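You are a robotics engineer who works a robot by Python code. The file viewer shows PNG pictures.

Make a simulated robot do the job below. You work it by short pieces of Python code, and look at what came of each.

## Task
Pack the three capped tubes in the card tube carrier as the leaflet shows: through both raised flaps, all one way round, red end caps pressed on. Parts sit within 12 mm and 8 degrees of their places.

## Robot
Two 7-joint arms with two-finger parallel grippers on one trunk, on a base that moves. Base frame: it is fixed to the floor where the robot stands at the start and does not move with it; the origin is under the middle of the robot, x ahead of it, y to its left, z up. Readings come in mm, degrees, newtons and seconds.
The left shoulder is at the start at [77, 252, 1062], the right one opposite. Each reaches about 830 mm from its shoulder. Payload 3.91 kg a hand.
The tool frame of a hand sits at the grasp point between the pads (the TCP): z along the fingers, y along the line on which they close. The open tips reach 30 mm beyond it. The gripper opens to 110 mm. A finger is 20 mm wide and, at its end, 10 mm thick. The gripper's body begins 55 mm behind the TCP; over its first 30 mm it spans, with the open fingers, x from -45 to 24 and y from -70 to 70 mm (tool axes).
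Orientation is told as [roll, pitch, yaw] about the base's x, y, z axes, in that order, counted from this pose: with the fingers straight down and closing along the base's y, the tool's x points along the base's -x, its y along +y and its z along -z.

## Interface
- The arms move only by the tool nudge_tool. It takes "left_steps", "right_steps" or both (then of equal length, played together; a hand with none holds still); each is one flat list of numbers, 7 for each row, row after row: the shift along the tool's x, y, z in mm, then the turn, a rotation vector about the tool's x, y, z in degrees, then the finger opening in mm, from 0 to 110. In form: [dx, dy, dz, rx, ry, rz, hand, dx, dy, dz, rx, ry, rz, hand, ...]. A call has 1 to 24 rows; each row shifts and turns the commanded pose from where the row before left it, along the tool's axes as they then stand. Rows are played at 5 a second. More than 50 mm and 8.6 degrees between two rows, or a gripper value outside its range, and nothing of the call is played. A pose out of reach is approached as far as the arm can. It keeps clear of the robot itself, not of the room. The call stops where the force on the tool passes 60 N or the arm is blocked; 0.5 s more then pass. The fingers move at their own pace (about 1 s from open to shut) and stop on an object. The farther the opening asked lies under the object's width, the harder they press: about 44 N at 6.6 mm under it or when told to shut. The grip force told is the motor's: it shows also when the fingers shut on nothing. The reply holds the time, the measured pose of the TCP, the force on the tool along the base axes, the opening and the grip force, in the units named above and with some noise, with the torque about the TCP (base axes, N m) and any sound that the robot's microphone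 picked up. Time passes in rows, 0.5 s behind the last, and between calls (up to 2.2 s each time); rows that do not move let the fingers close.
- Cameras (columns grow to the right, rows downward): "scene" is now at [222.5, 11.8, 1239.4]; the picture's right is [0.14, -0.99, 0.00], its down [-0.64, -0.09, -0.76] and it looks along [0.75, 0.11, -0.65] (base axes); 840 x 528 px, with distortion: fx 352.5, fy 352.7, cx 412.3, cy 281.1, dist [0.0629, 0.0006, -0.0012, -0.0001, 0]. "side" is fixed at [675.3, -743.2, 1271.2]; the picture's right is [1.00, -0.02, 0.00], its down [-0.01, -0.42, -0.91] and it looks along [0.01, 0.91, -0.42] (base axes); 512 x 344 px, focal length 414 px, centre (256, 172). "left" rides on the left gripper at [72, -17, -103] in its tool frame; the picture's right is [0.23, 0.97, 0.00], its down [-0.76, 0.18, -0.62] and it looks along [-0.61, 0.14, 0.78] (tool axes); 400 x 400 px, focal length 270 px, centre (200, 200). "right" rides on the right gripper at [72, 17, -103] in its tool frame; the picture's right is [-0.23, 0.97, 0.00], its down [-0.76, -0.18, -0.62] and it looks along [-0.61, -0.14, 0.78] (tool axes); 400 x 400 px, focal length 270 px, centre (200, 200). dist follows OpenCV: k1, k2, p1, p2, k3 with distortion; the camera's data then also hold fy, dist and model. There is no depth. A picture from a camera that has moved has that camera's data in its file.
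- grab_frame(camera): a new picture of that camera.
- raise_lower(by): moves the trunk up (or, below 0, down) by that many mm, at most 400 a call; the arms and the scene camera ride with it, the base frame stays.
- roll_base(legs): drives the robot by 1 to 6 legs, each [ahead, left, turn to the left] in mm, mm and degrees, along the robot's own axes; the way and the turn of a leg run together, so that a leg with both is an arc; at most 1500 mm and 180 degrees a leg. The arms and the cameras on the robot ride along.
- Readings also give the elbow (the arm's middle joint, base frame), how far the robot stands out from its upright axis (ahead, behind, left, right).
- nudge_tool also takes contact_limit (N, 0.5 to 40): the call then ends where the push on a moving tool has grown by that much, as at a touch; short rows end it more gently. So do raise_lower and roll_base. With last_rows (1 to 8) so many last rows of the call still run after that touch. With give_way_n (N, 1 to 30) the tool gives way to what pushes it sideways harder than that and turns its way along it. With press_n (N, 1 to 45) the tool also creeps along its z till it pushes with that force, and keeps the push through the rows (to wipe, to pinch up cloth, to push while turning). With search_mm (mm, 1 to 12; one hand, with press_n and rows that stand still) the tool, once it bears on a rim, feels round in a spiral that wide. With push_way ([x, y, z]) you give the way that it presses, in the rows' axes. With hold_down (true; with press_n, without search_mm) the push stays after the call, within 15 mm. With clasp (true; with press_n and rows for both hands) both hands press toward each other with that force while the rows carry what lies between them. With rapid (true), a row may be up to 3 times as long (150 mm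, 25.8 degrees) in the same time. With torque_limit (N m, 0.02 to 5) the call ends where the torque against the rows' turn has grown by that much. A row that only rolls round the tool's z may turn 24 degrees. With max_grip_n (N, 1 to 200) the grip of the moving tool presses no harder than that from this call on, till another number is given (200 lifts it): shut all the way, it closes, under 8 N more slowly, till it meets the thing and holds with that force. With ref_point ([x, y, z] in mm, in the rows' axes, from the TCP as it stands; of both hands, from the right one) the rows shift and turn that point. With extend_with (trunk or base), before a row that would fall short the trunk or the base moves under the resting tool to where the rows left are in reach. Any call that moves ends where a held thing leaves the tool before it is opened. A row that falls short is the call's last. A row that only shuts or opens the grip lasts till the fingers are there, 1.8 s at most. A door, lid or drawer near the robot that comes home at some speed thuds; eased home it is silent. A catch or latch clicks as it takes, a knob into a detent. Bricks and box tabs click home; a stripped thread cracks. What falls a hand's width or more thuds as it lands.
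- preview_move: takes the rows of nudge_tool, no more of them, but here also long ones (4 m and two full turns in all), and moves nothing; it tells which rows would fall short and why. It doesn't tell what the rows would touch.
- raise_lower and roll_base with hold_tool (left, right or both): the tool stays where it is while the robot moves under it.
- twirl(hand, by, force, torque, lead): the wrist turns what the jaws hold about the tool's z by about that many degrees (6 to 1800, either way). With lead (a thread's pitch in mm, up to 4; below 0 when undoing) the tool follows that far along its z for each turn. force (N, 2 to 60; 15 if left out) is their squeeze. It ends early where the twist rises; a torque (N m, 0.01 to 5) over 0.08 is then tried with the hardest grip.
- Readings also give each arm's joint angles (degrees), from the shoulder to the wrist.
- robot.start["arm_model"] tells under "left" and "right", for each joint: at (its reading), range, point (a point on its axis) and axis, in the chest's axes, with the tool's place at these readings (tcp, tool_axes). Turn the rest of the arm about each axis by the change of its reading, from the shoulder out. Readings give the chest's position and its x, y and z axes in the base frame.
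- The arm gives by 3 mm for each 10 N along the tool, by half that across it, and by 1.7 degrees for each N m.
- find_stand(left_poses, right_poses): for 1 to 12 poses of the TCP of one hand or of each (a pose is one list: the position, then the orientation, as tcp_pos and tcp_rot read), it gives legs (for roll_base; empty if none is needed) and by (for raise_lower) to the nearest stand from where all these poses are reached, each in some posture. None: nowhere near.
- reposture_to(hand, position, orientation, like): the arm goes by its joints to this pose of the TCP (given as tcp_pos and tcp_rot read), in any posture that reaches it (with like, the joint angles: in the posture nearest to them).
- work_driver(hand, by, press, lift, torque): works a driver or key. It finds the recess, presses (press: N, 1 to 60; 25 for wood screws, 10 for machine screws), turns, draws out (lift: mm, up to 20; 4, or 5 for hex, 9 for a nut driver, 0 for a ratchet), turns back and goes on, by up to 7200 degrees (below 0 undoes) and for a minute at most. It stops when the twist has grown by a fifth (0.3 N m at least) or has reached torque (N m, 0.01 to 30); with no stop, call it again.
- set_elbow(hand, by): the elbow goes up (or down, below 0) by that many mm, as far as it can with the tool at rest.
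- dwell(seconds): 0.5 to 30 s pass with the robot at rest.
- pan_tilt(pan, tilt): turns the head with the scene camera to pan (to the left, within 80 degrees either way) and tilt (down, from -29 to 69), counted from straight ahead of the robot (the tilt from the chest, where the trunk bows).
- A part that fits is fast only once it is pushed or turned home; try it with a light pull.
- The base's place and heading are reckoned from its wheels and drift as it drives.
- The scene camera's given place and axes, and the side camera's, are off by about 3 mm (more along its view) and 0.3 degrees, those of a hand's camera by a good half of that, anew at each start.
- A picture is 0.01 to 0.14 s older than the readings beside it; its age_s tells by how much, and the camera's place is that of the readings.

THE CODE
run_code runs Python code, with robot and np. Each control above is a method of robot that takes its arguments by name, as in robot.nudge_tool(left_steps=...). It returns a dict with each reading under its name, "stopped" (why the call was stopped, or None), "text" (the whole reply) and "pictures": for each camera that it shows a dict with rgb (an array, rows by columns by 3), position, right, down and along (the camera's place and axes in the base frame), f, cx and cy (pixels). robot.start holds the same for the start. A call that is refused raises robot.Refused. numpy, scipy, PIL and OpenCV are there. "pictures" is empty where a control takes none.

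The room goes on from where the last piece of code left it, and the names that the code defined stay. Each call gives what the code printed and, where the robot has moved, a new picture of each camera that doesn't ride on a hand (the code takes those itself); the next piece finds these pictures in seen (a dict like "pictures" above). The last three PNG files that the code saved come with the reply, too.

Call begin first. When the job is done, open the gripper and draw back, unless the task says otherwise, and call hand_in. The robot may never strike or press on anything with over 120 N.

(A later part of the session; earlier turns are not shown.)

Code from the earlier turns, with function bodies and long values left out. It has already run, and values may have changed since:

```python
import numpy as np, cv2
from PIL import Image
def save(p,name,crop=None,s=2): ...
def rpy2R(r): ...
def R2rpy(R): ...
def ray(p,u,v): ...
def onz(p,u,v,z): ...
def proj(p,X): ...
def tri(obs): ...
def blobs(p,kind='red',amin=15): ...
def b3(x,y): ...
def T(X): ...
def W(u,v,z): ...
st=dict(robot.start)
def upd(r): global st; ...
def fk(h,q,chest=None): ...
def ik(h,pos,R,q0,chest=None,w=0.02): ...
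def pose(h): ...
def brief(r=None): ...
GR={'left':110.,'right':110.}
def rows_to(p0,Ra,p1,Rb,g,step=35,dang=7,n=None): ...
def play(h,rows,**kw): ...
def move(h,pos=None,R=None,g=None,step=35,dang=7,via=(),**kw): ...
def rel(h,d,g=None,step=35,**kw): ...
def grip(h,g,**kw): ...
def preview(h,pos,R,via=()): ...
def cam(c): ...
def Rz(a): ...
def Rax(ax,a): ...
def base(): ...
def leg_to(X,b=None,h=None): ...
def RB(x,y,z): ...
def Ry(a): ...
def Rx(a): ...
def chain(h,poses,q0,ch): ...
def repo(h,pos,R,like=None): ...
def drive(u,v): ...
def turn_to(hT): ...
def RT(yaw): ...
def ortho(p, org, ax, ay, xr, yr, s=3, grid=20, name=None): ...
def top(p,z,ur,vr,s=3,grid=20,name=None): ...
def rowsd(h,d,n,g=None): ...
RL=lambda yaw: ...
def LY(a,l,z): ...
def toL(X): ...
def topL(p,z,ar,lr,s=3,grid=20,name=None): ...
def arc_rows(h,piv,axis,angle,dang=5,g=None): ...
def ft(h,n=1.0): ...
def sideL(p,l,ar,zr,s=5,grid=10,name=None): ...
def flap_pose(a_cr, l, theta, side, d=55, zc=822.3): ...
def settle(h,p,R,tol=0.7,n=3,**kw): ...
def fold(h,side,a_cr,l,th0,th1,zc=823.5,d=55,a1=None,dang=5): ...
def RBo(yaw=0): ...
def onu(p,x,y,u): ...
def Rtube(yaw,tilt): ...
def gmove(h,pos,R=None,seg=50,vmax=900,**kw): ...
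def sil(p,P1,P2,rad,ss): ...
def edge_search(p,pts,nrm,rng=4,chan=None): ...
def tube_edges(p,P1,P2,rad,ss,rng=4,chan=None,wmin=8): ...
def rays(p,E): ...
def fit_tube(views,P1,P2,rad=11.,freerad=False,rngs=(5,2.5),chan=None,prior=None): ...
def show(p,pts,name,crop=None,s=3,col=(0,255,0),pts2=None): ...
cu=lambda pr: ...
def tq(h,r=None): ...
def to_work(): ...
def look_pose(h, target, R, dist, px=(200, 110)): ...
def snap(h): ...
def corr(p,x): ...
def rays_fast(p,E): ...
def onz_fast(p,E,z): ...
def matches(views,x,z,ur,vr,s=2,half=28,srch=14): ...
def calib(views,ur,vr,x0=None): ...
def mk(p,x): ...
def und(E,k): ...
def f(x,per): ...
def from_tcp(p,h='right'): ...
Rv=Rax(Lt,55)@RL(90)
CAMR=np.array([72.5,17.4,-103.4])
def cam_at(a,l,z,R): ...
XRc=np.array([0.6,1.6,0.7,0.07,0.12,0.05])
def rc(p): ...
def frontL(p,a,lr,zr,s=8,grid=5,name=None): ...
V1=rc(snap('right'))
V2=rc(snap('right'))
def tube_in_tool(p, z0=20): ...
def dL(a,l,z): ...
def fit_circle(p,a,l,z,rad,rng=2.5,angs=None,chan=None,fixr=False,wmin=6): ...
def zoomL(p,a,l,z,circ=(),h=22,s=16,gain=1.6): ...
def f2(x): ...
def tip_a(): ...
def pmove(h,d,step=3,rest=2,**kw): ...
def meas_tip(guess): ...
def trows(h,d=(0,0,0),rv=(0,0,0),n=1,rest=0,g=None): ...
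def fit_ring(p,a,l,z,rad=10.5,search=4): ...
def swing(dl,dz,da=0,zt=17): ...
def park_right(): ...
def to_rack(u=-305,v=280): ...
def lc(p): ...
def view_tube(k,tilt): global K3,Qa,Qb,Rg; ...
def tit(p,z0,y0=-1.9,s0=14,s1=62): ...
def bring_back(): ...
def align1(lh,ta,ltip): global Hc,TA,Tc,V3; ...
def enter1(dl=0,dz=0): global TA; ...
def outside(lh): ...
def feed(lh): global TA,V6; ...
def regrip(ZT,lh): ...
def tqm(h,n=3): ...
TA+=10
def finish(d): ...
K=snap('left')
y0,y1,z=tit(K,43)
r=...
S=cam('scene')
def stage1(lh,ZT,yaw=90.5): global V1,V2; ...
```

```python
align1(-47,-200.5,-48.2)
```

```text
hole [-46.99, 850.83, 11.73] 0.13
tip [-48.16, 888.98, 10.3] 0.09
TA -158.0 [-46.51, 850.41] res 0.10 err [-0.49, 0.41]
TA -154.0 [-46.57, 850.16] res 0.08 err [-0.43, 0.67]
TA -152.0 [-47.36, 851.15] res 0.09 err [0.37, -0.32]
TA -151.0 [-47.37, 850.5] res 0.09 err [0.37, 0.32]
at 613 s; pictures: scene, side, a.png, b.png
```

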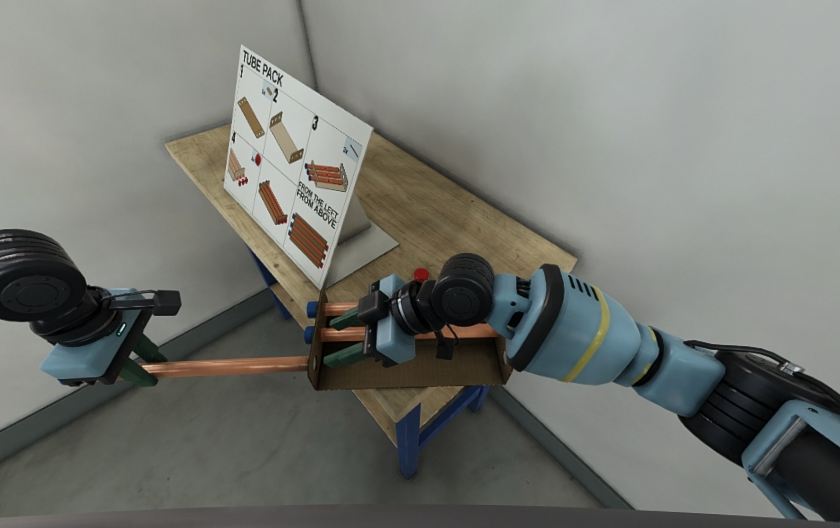

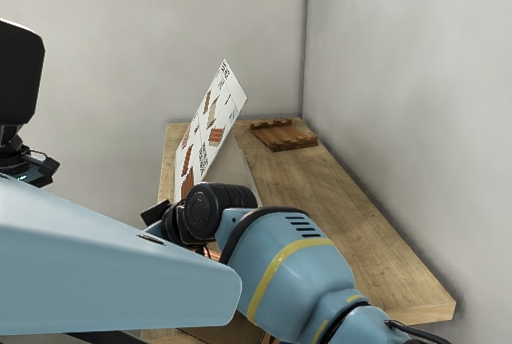

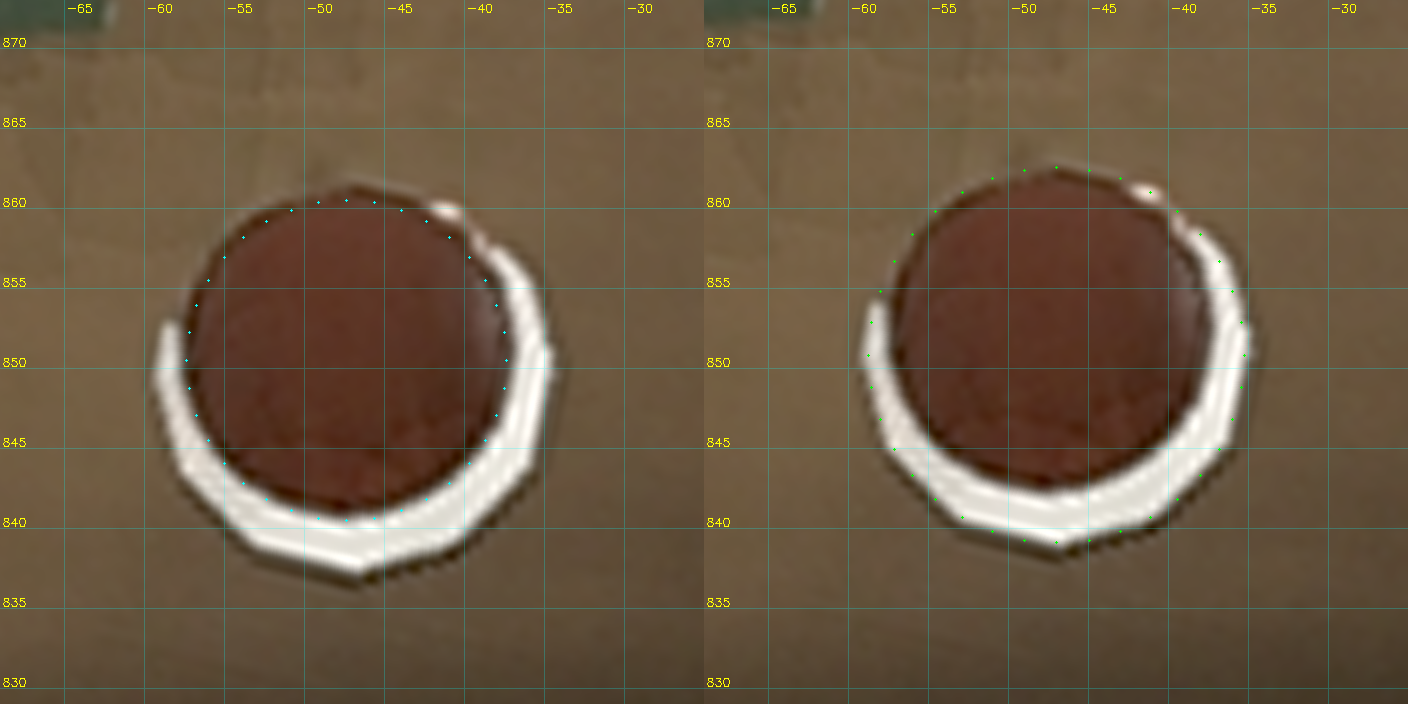

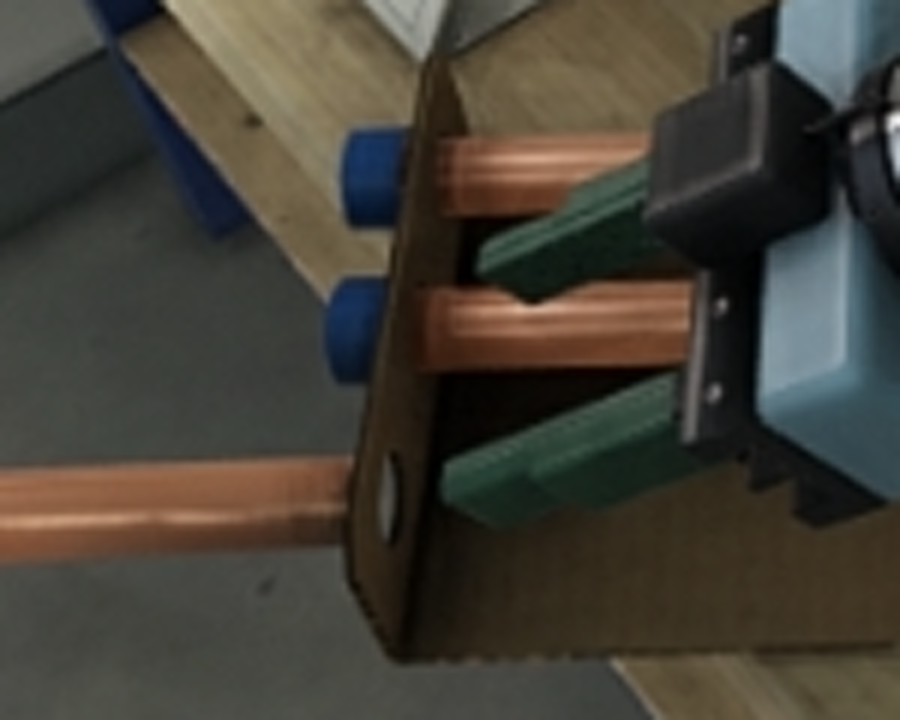

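```python
enter1(0.25,0.2)
```

```text
at 618 s; pictures: scene, side, a.png, b.png
```

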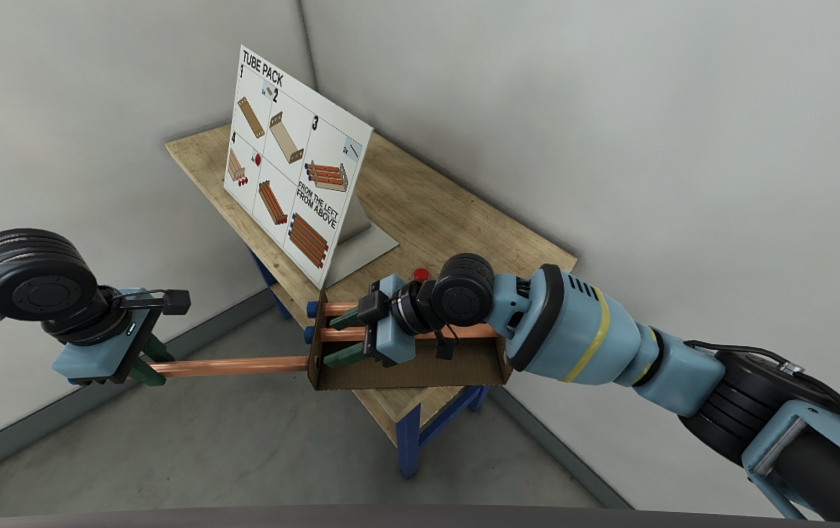

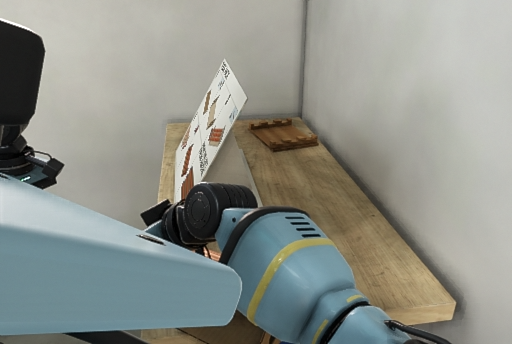

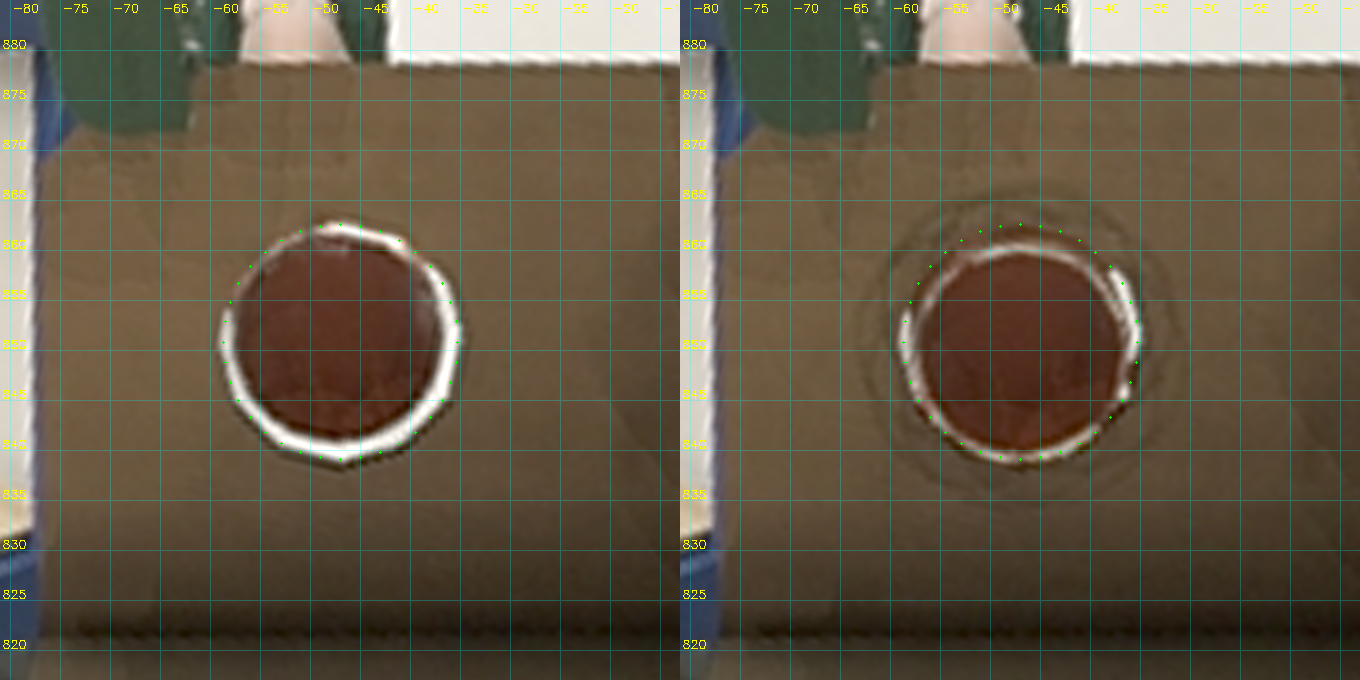

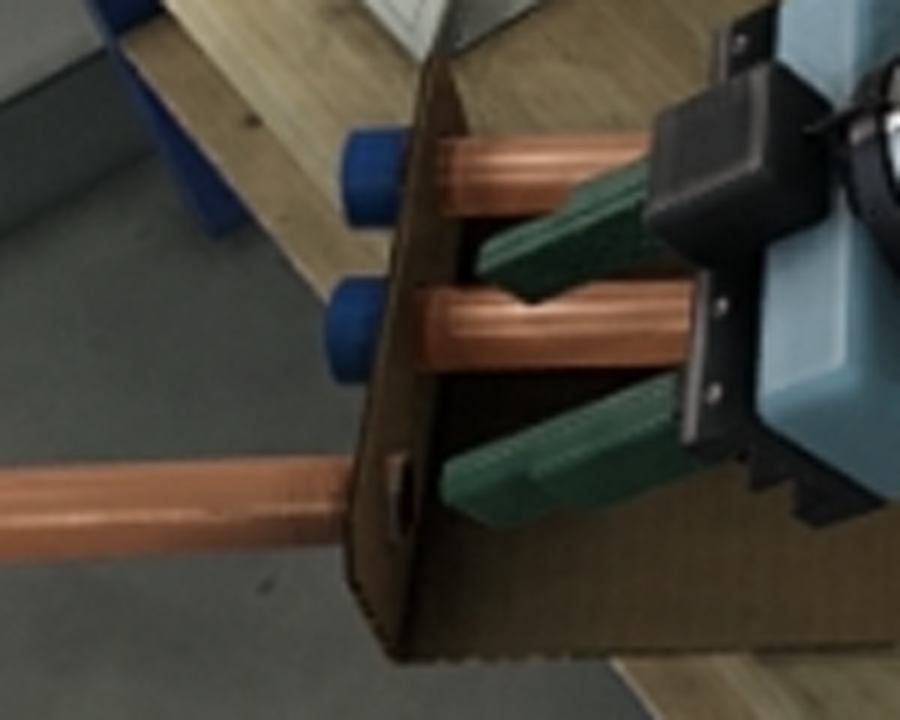

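```python
def outside(lh):
    r=rel('right',dL(20,-5,60))
    pv2=cam_at(337,lh,854,Rv)
    r=move('right',pv2+[0,0,25],Rv,g=74,via=[(pv2+[0,0,100],Rv)]);r=move('right',pv2,Rv,step=5,contact_limit=4)
outside(-40);feed(-40)
```

```text
[337.1 -38.5 857.8] [-366.5  -51.8  875.6]
None ([0.0, -0.04, 0.02], [-0.1, -0.0, 0.9]) [-299.5  -50.8  873.4]
None ([-0.03, -0.11, 0.02], [-1.1, -0.2, 3.1]) [-232.4  -48.3  874.7]
None ([0.01, -0.05, 0.01], [-0.2, 0.0, 3.0]) [-165.1  -45.6  874.5]
60.96465393662817
at 637 s; pictures: scene, side, a.png, b.png, c.png
```

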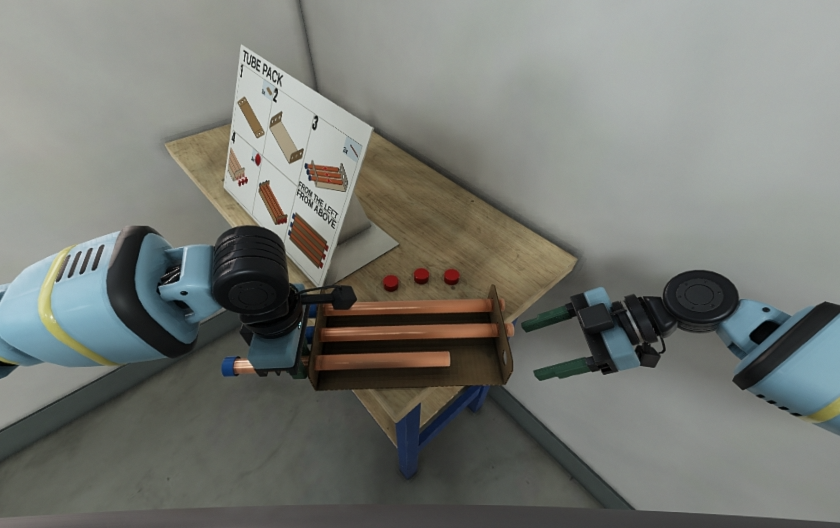

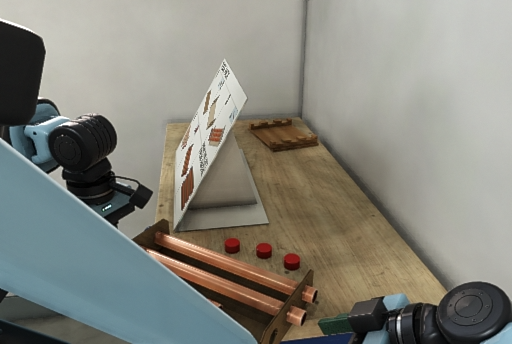

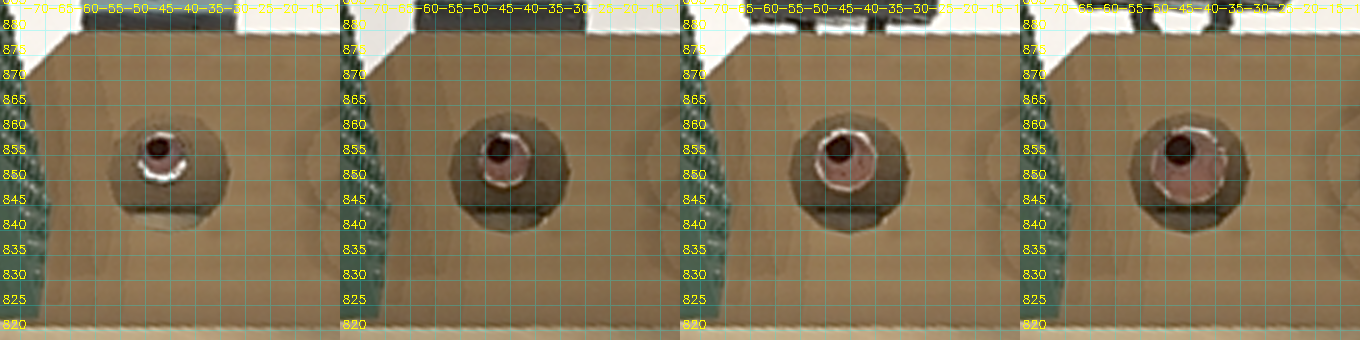

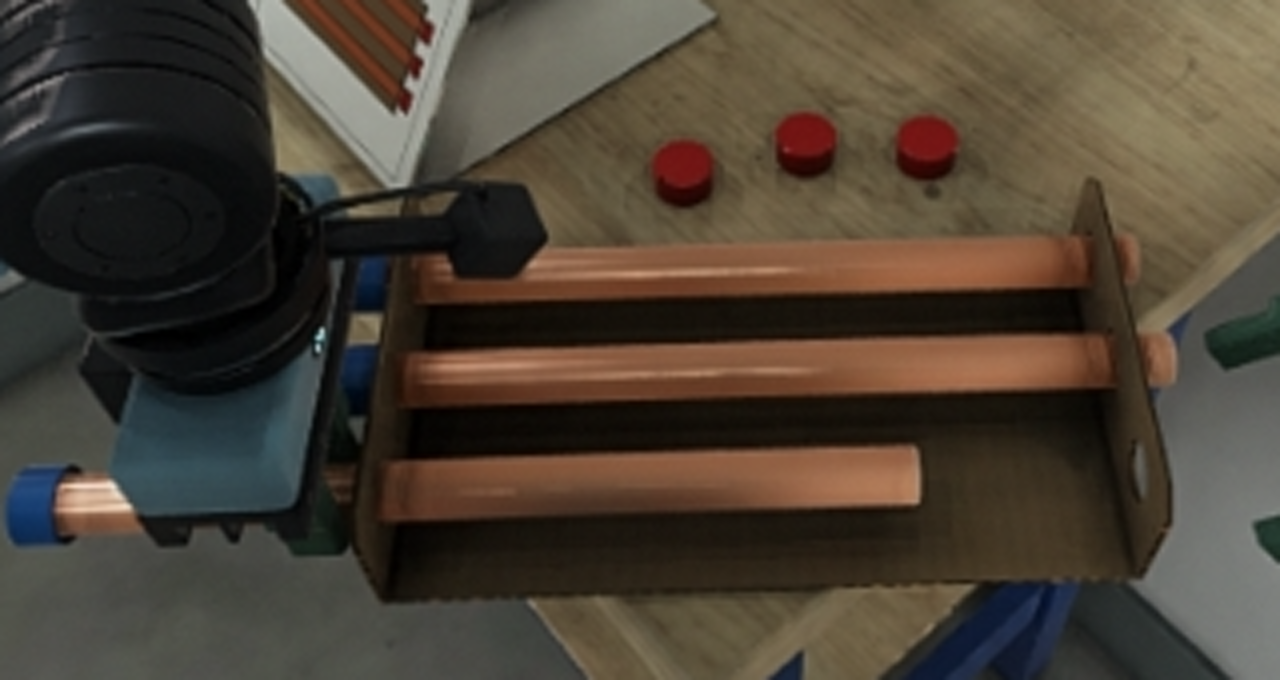

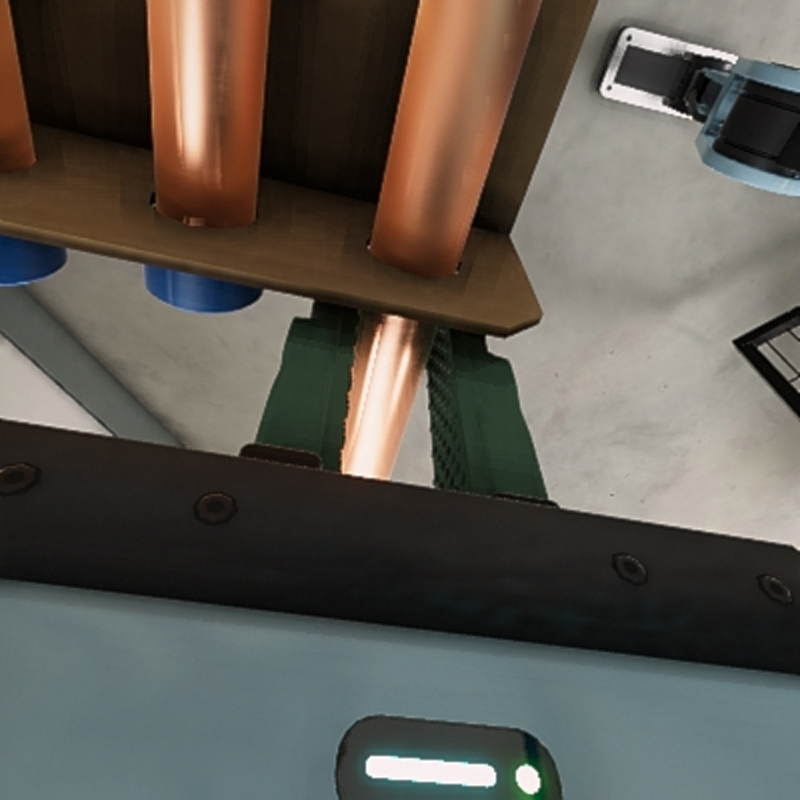

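```python
r=play('left',trows('left',(0,0,0.8),(0,-4.6,0),n=10,rest=2),ref_point=[21,0,21.6]);print(tq('left'))
GR['left']=27;r=play('left',trows('left',rest=3));GR['left']=33;r=play('left',trows('left',rest=3))
ims=[]
for i in range(3):
    r=upd(robot.dwell(seconds=1.5));K=cam('left');tit(K,22,s0=30);ims.append(zoomL(rc(cam('right')),144,-40,852,h=22,s=8))
Image.fromarray(np.hstack(ims)).save('a.png')
```

```text
([-0.01, -0.09, -0.02], [1.0, 1.1, 3.6])
tube in tool: y -0.2 -0.3 z 22.0 22.0 res 0.03
tube in tool: y -0.1 -0.3 z 22.0 22.0 res 0.03
tube in tool: y -0.1 -0.3 z 22.0 22.0 res 0.03
at 646 s; pictures: scene, side, a.png
```

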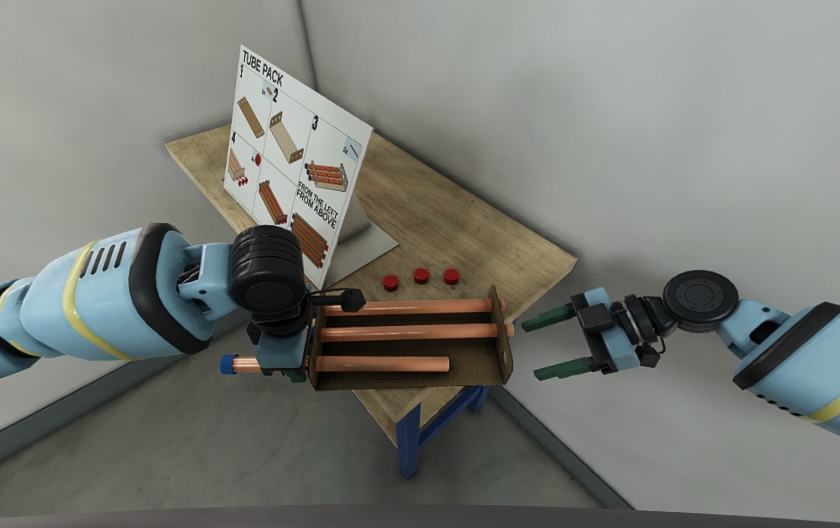

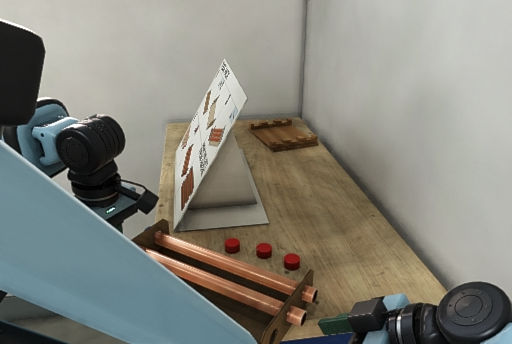

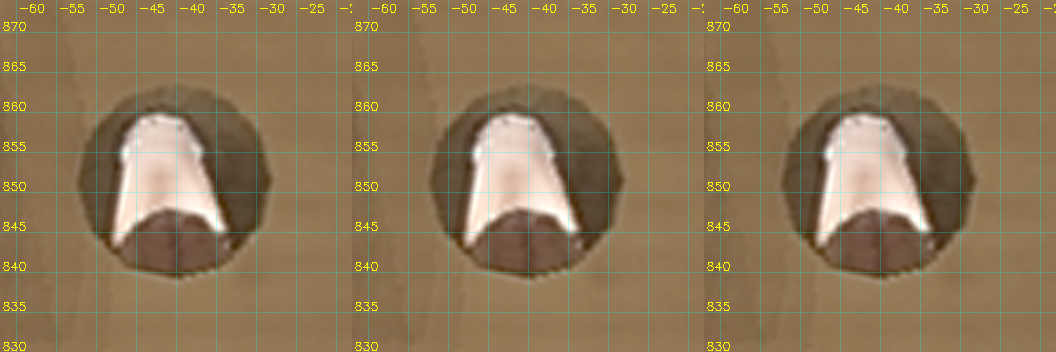

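```python
r=play('left',trows('left',(0,0,-55),n=4,rest=1)+trows('left',(120,0,0),n=6,rest=1)+trows('left',(0,0,22),n=2,rest=1))
y0,y1,z=tit(snap('left'),55)
assert abs(y0)<4 and abs(z-55)<5
r=play('left',trows('left',(0,y0*.5,z-18),n=9,rest=1),contact_limit=3);print(toL(pose('left')[0]));assert not r['stopped']
r=grip('left',0);print(st['left_grip_width'],tq('left'))
r=play('left',trows('left',(0,-y0*.5,-1.1),(0,4.6,0),n=10,rest=2),ref_point=[-99,0,18]);print(tqm('left'))
r=play('left',trows('left',(70,0,0),n=17,rest=2),contact_limit=4);TA+=70;print(tqm('left'))
Vb=rc(snap('right'))
Image.fromarray(np.hstack([zoomL(Vb,145,-40,852),zoomL(Vb,TA,-40,852)])).save('a.png')
save(cam('scene'),'b.png',(220,240,540,410),4)
```

```text
tube in tool: y -0.8 -0.9 z 54.7 54.7 res 0.02
[-44.6 -44.  861.4]
20.7 ([0.03, -0.01, -0.03], [-0.1, 0.3, 0.4])
([-0.0, 0.1, -0.01], [-0.13, -0.2, 0.67])
([-0.01, 0.16, -0.01], [-0.37, 0.27, 2.27])
at 666 s; pictures: scene, side, a.png, b.png
```

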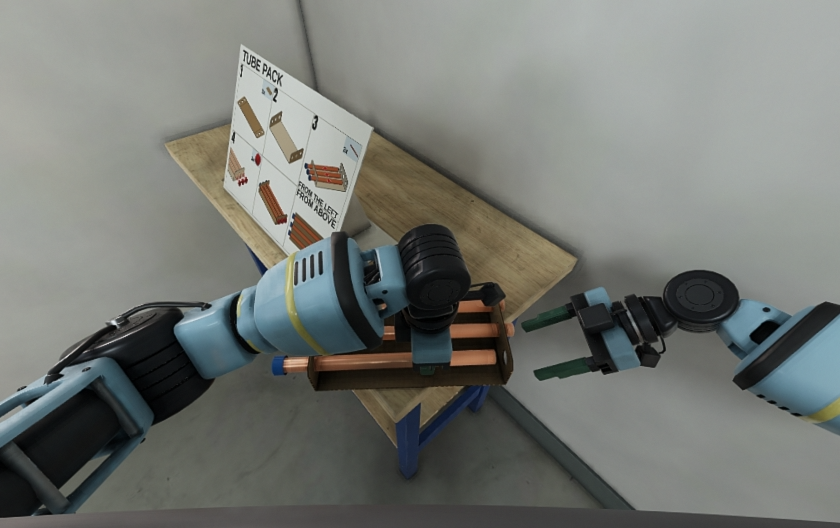

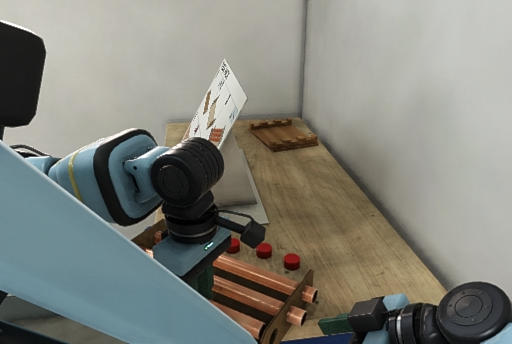

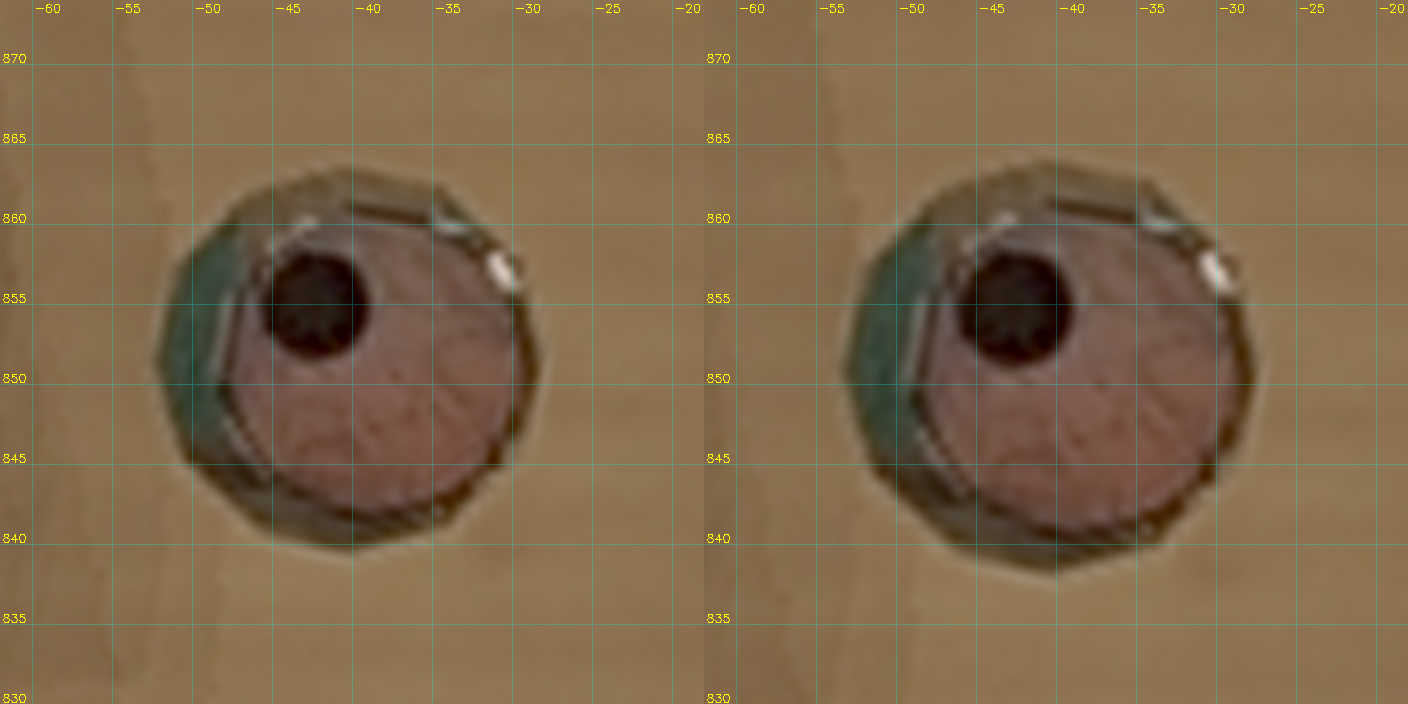

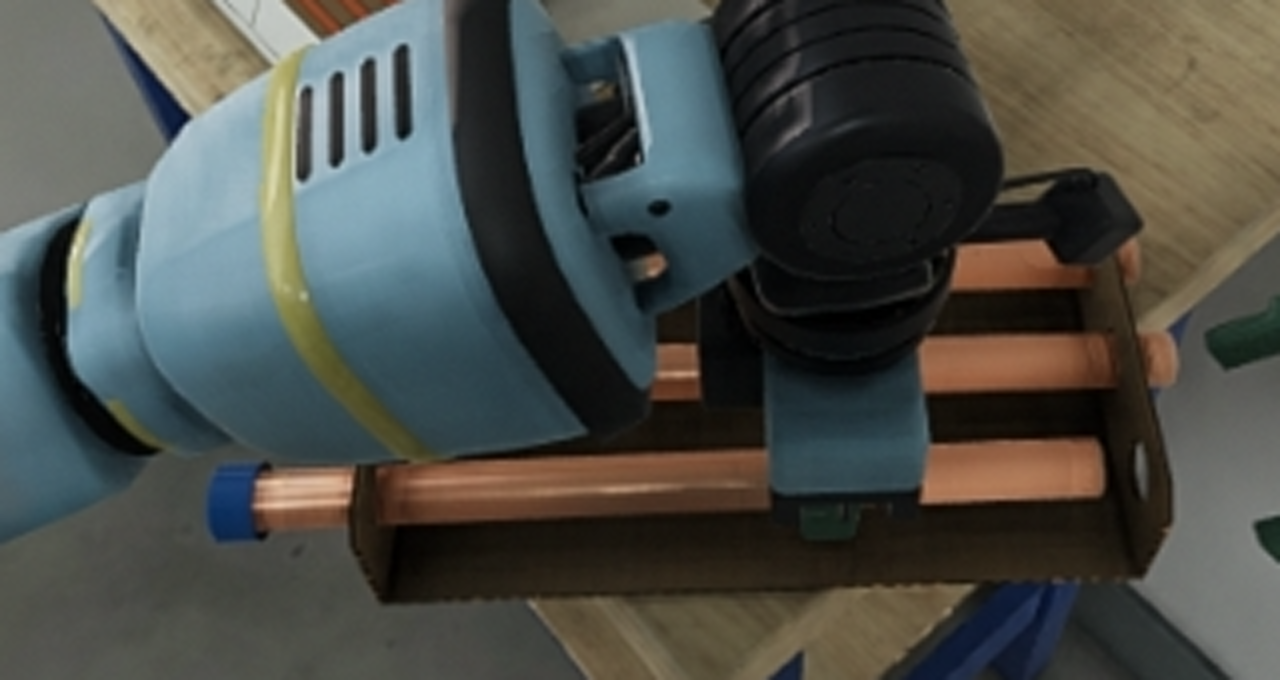

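```python
r=swing(-1.9,0.7,8,zt=18);TA+=8
Vb=rc(snap('right'))
Image.fromarray(np.hstack([zoomL(Vb,145,-40,852,[(-40.3,851.5,11.8,(0,255,0))]),zoomL(Vb,TA,-40,852,[(-40.3,851.5,10.1,(0,255,255))])])).save('a.png')
```

```text
at 667 s; pictures: scene, side, a.png
```

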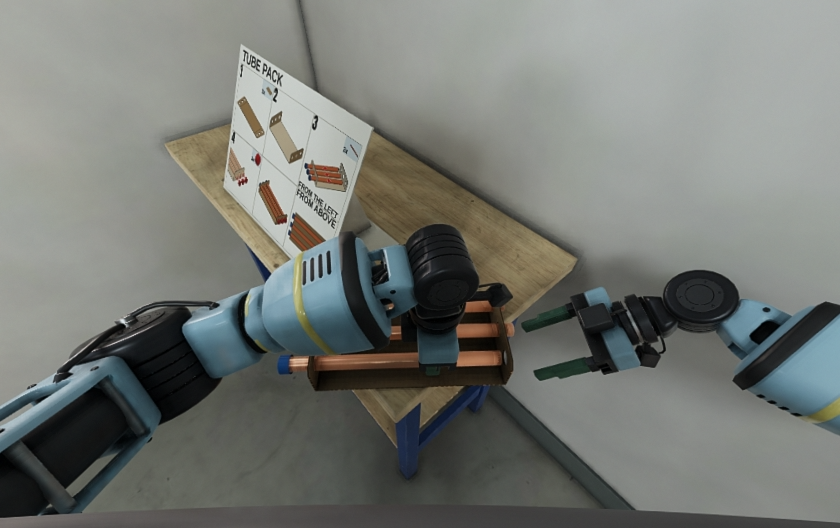

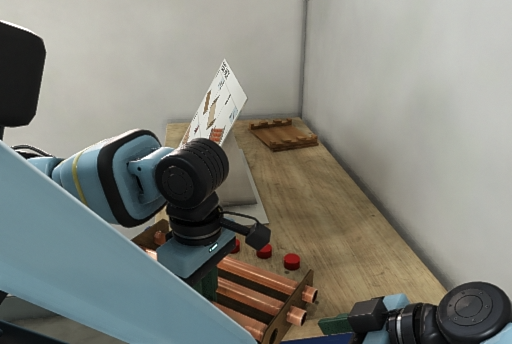

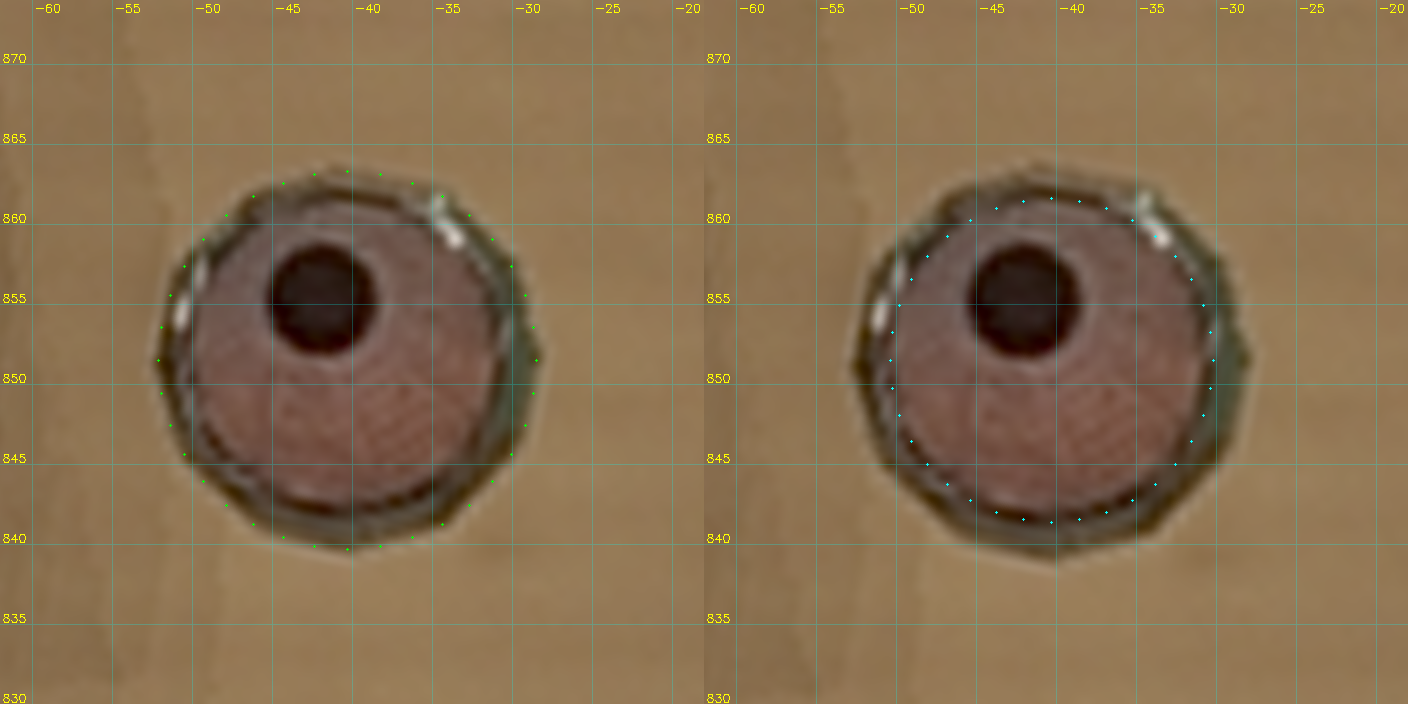

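```python
r=play('left',trows('left',(12,-0.2,0.2),n=9,rest=2),contact_limit=4);TA+=12
Vc=rc(snap('right'))
Image.fromarray(zoomL(Vc,145,-40,852,h=34,s=10)).save('a.png');print(tq('left'))
save(cam('scene'),'b.png',(220,240,540,410),4)
```

```text
([-0.03, 0.17, -0.01], [1.0, 0.2, 1.4])
at 670 s; pictures: scene, side, a.png, b.png
```

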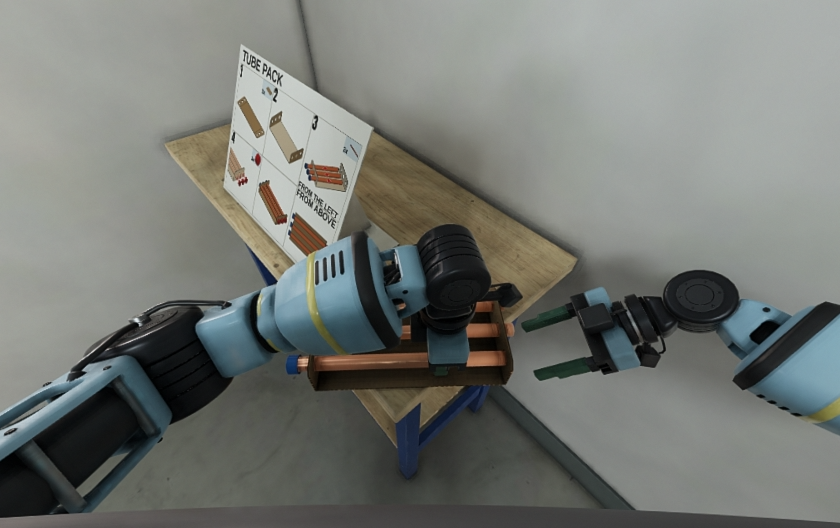

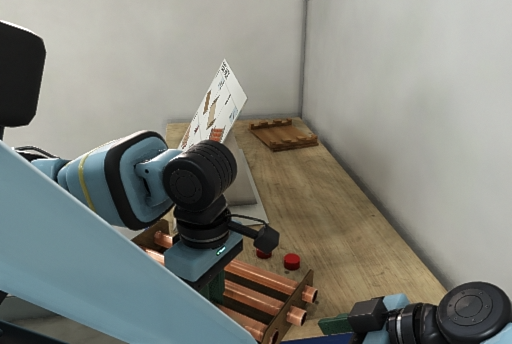

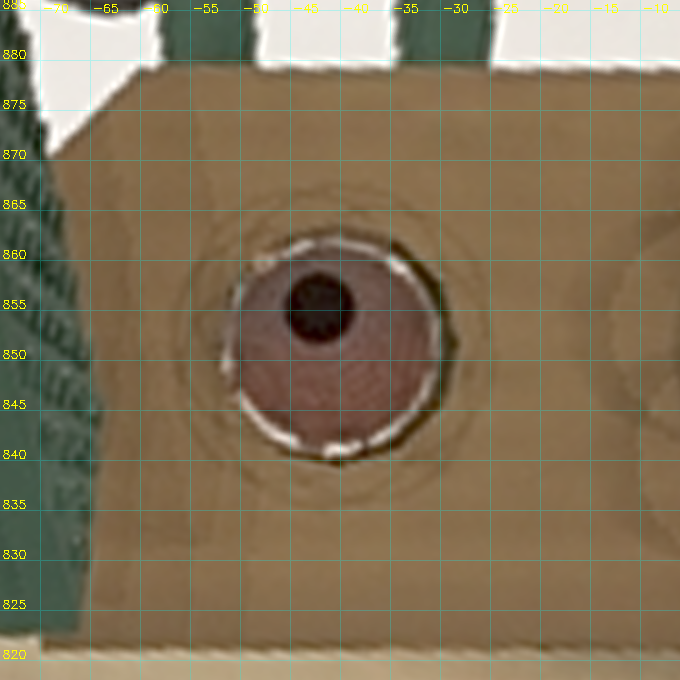

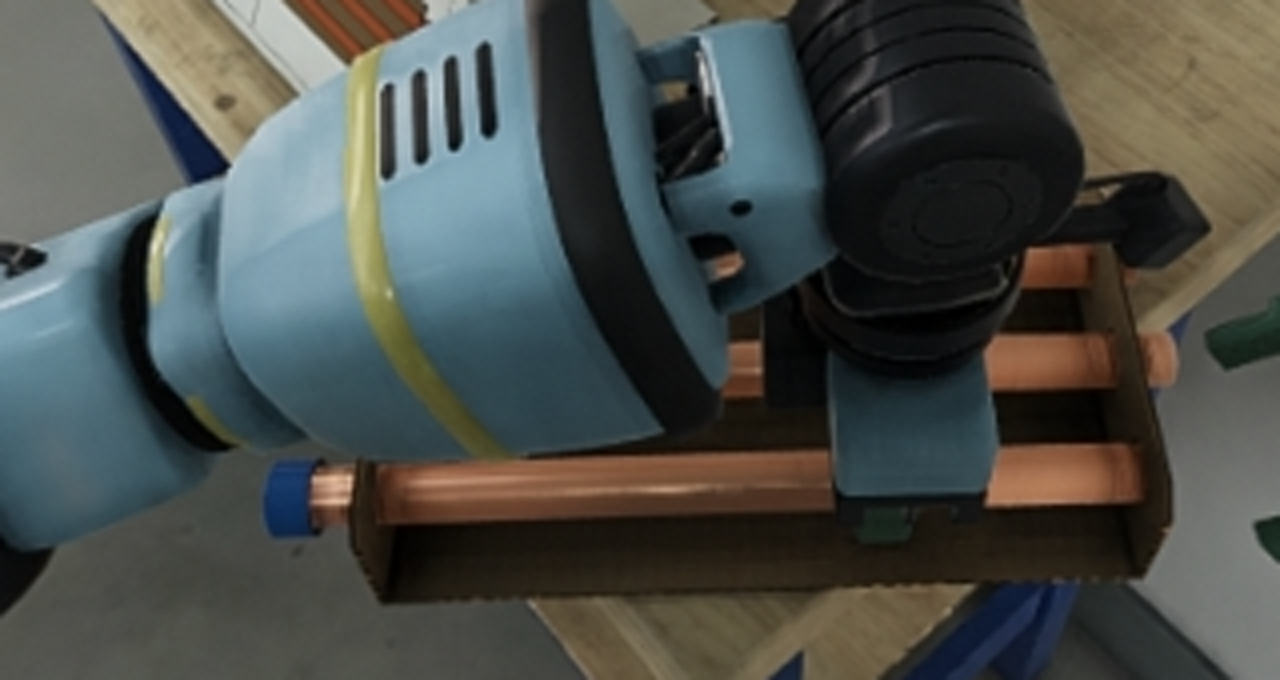

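```python
brief()
```

```text
t 670.3 stopped None base [346.9, -615.3, 57.2]
  left pos [615.0, -284.2, 871.4] T [ 95.2   0.1 871.4] rot [0.2, 0.2, 149.1] F [0.7, -0.7, -1.4] w 20.7 43.9 q [  82    4  -72   93   58 -104  171] elb [-178.7  131.2 1002.1]
  right pos [769.4, -353.7, 855.3] T [238.5 -90.2 855.3] rot [0.4, -54.9, 147.8] F [0.9, -0.1, -0.3] w 74.0 0.0 q [ 58  56 -51  99 114 -60 -75] elb [ 296.1 -492.4 1012.2]
at 670 s; pictures: none, as the robot has not moved
```

```python
finish(18);brief()
```

```text
([-0.01, 0.14, 0.02], [-0.4, 0.3, 1.3])
t 679.9 stopped None base [346.9, -615.3, 57.2]
  left pos [366.9, -172.0, 1030.8] T [-134.8  145.7 1030.8] rot [-0.4, 0.1, 128.0] F [-0.4, 0.1, -0.3] w 33.0 0.0 q [ 108   55  -73  129   95 -101  145] elb [-422.1  245.4 1157.5]
  right pos [769.3, -353.7, 855.6] T [238.4 -90.2 855.6] rot [0.0, -55.2, 147.9] F [-0.7, 0.3, 0.7] w 74.0 0.1 q [ 59  57 -52  99 115 -59 -75] elb [ 297.2 -487.7 1011.3]
at 680 s; pictures: scene, side, a.png, b.png, c.png
```

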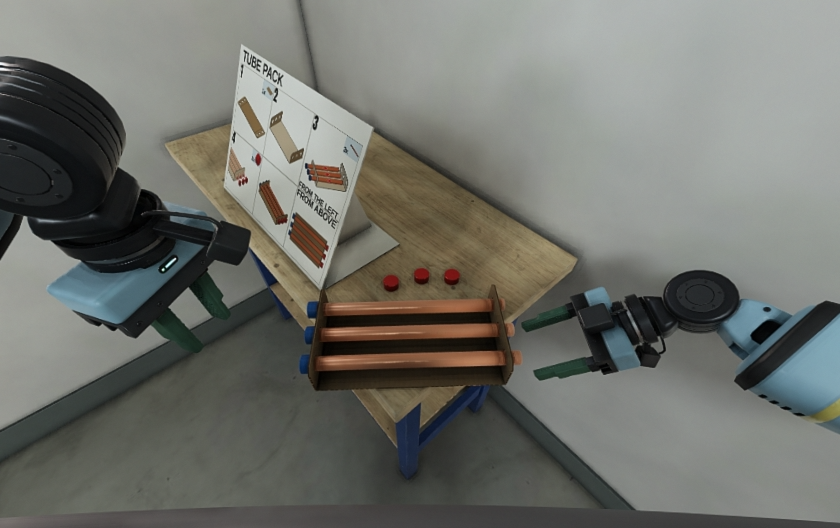

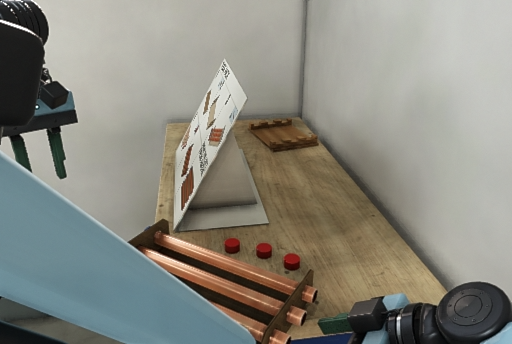

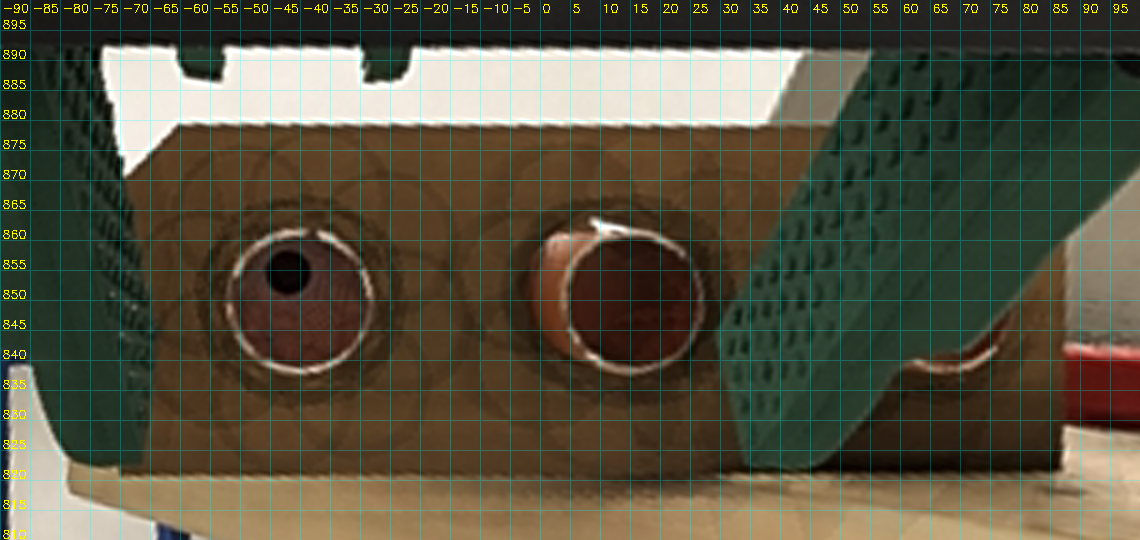

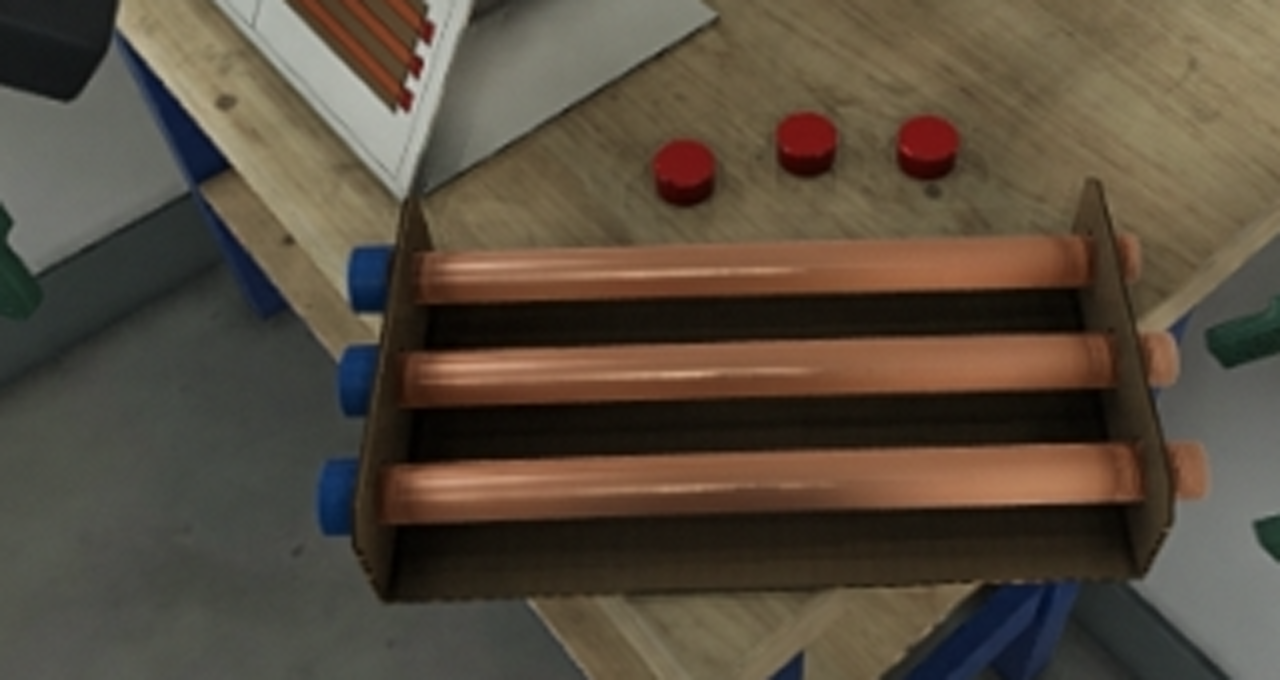

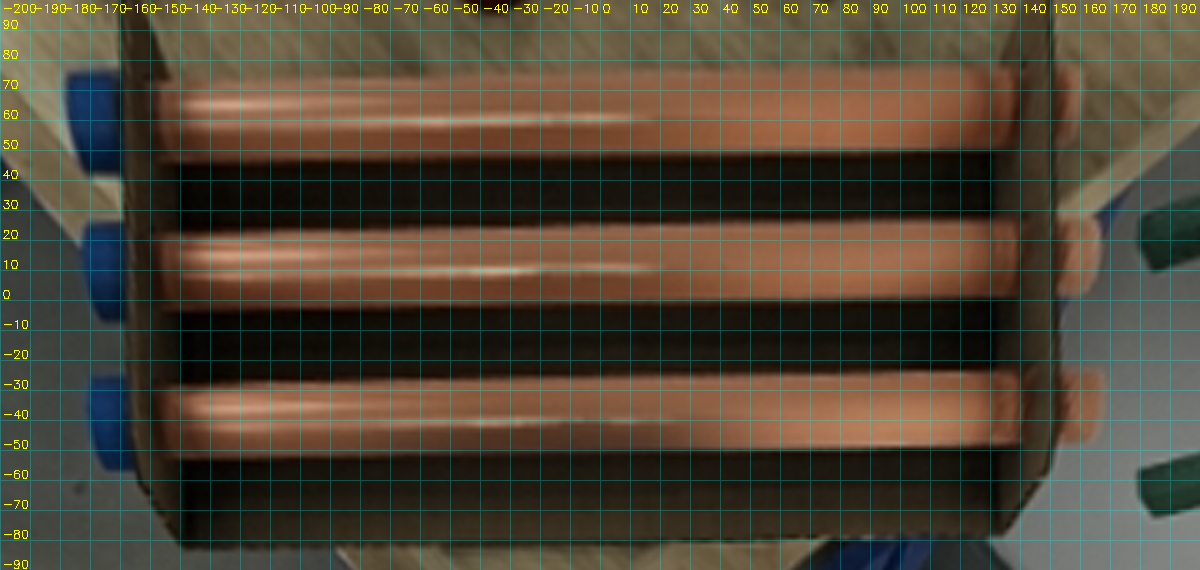

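```python
print(XRc,CAMR)
print([(j['range']) for j in robot.start['arm_model']['right']['joints']] if 'joints' in robot.start['arm_model']['right'] else robot.start['arm_model']['right'])
S=seen['scene']
for c,s_ in blobs(S): print(c,s_,toL(onz(S,*c,829)))
```

```text
[0.6 1.6 0.7 0.1 0.1 0.1] [  72.5   17.4 -103.4]
{'at': [139.98, 35.42, -66.53, 109.71, -62.56, 115.16, -96.28], 'range': [[-66.0, 170.0], [-23.0, 147.0], [-147.0, 147.0], [2.0, 144.0], [-164.0, 164.0], [-115.0, 115.0], [-172.0, 172.0]], 'point': [[20.0, -182.0, 0.0], [20.0, -252.0, 0.0], [72.3, -309.9, 62.3], [195.5, -422.5, 227.6], [196.7, -342.9, 292.6], [167.1, -155.0, 379.1], [196.4, -155.0, 332.5]], 'axis': [[0.0, -1.0, 0.0], [0.7658, 0.0, -0.6431], [0.5241, -0.5796, 0.6241], [-0.8509, -0.3245, 0.4132], [-0.142, 0.8992, 0.4139], [-0.841, 0.111, -0.5296], [0.5329, 0.0008, -0.8462]], 'slides': [False, False, False, False, False, False, False], 'tcp': [268.3, -154.9, 218.3], 'tool_axes': [[-0.8462, 0.0016, -0.5329], [0.0009, 1.0, 0.0015], [0.5329, 0.0008, -0.8462]]}
[257.6 159.2] [256 155   4  10  31] [-392.6  556.9  829. ]
[281.7 220.3] [278 218   8   5  26] [-280.3  315.3  829. ]
[421.  274.1] [414 268  15  13 152] [ 20.1 154.7 829. ]
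[451.4 275.2] [445 269  15  14 161] [ 78.6 150.9 829. ]
[390.2 281.2] [383 275  16  13 160] [-38.7 137.8 829. ]
at 680 s; pictures: none, as the robot has not moved
```

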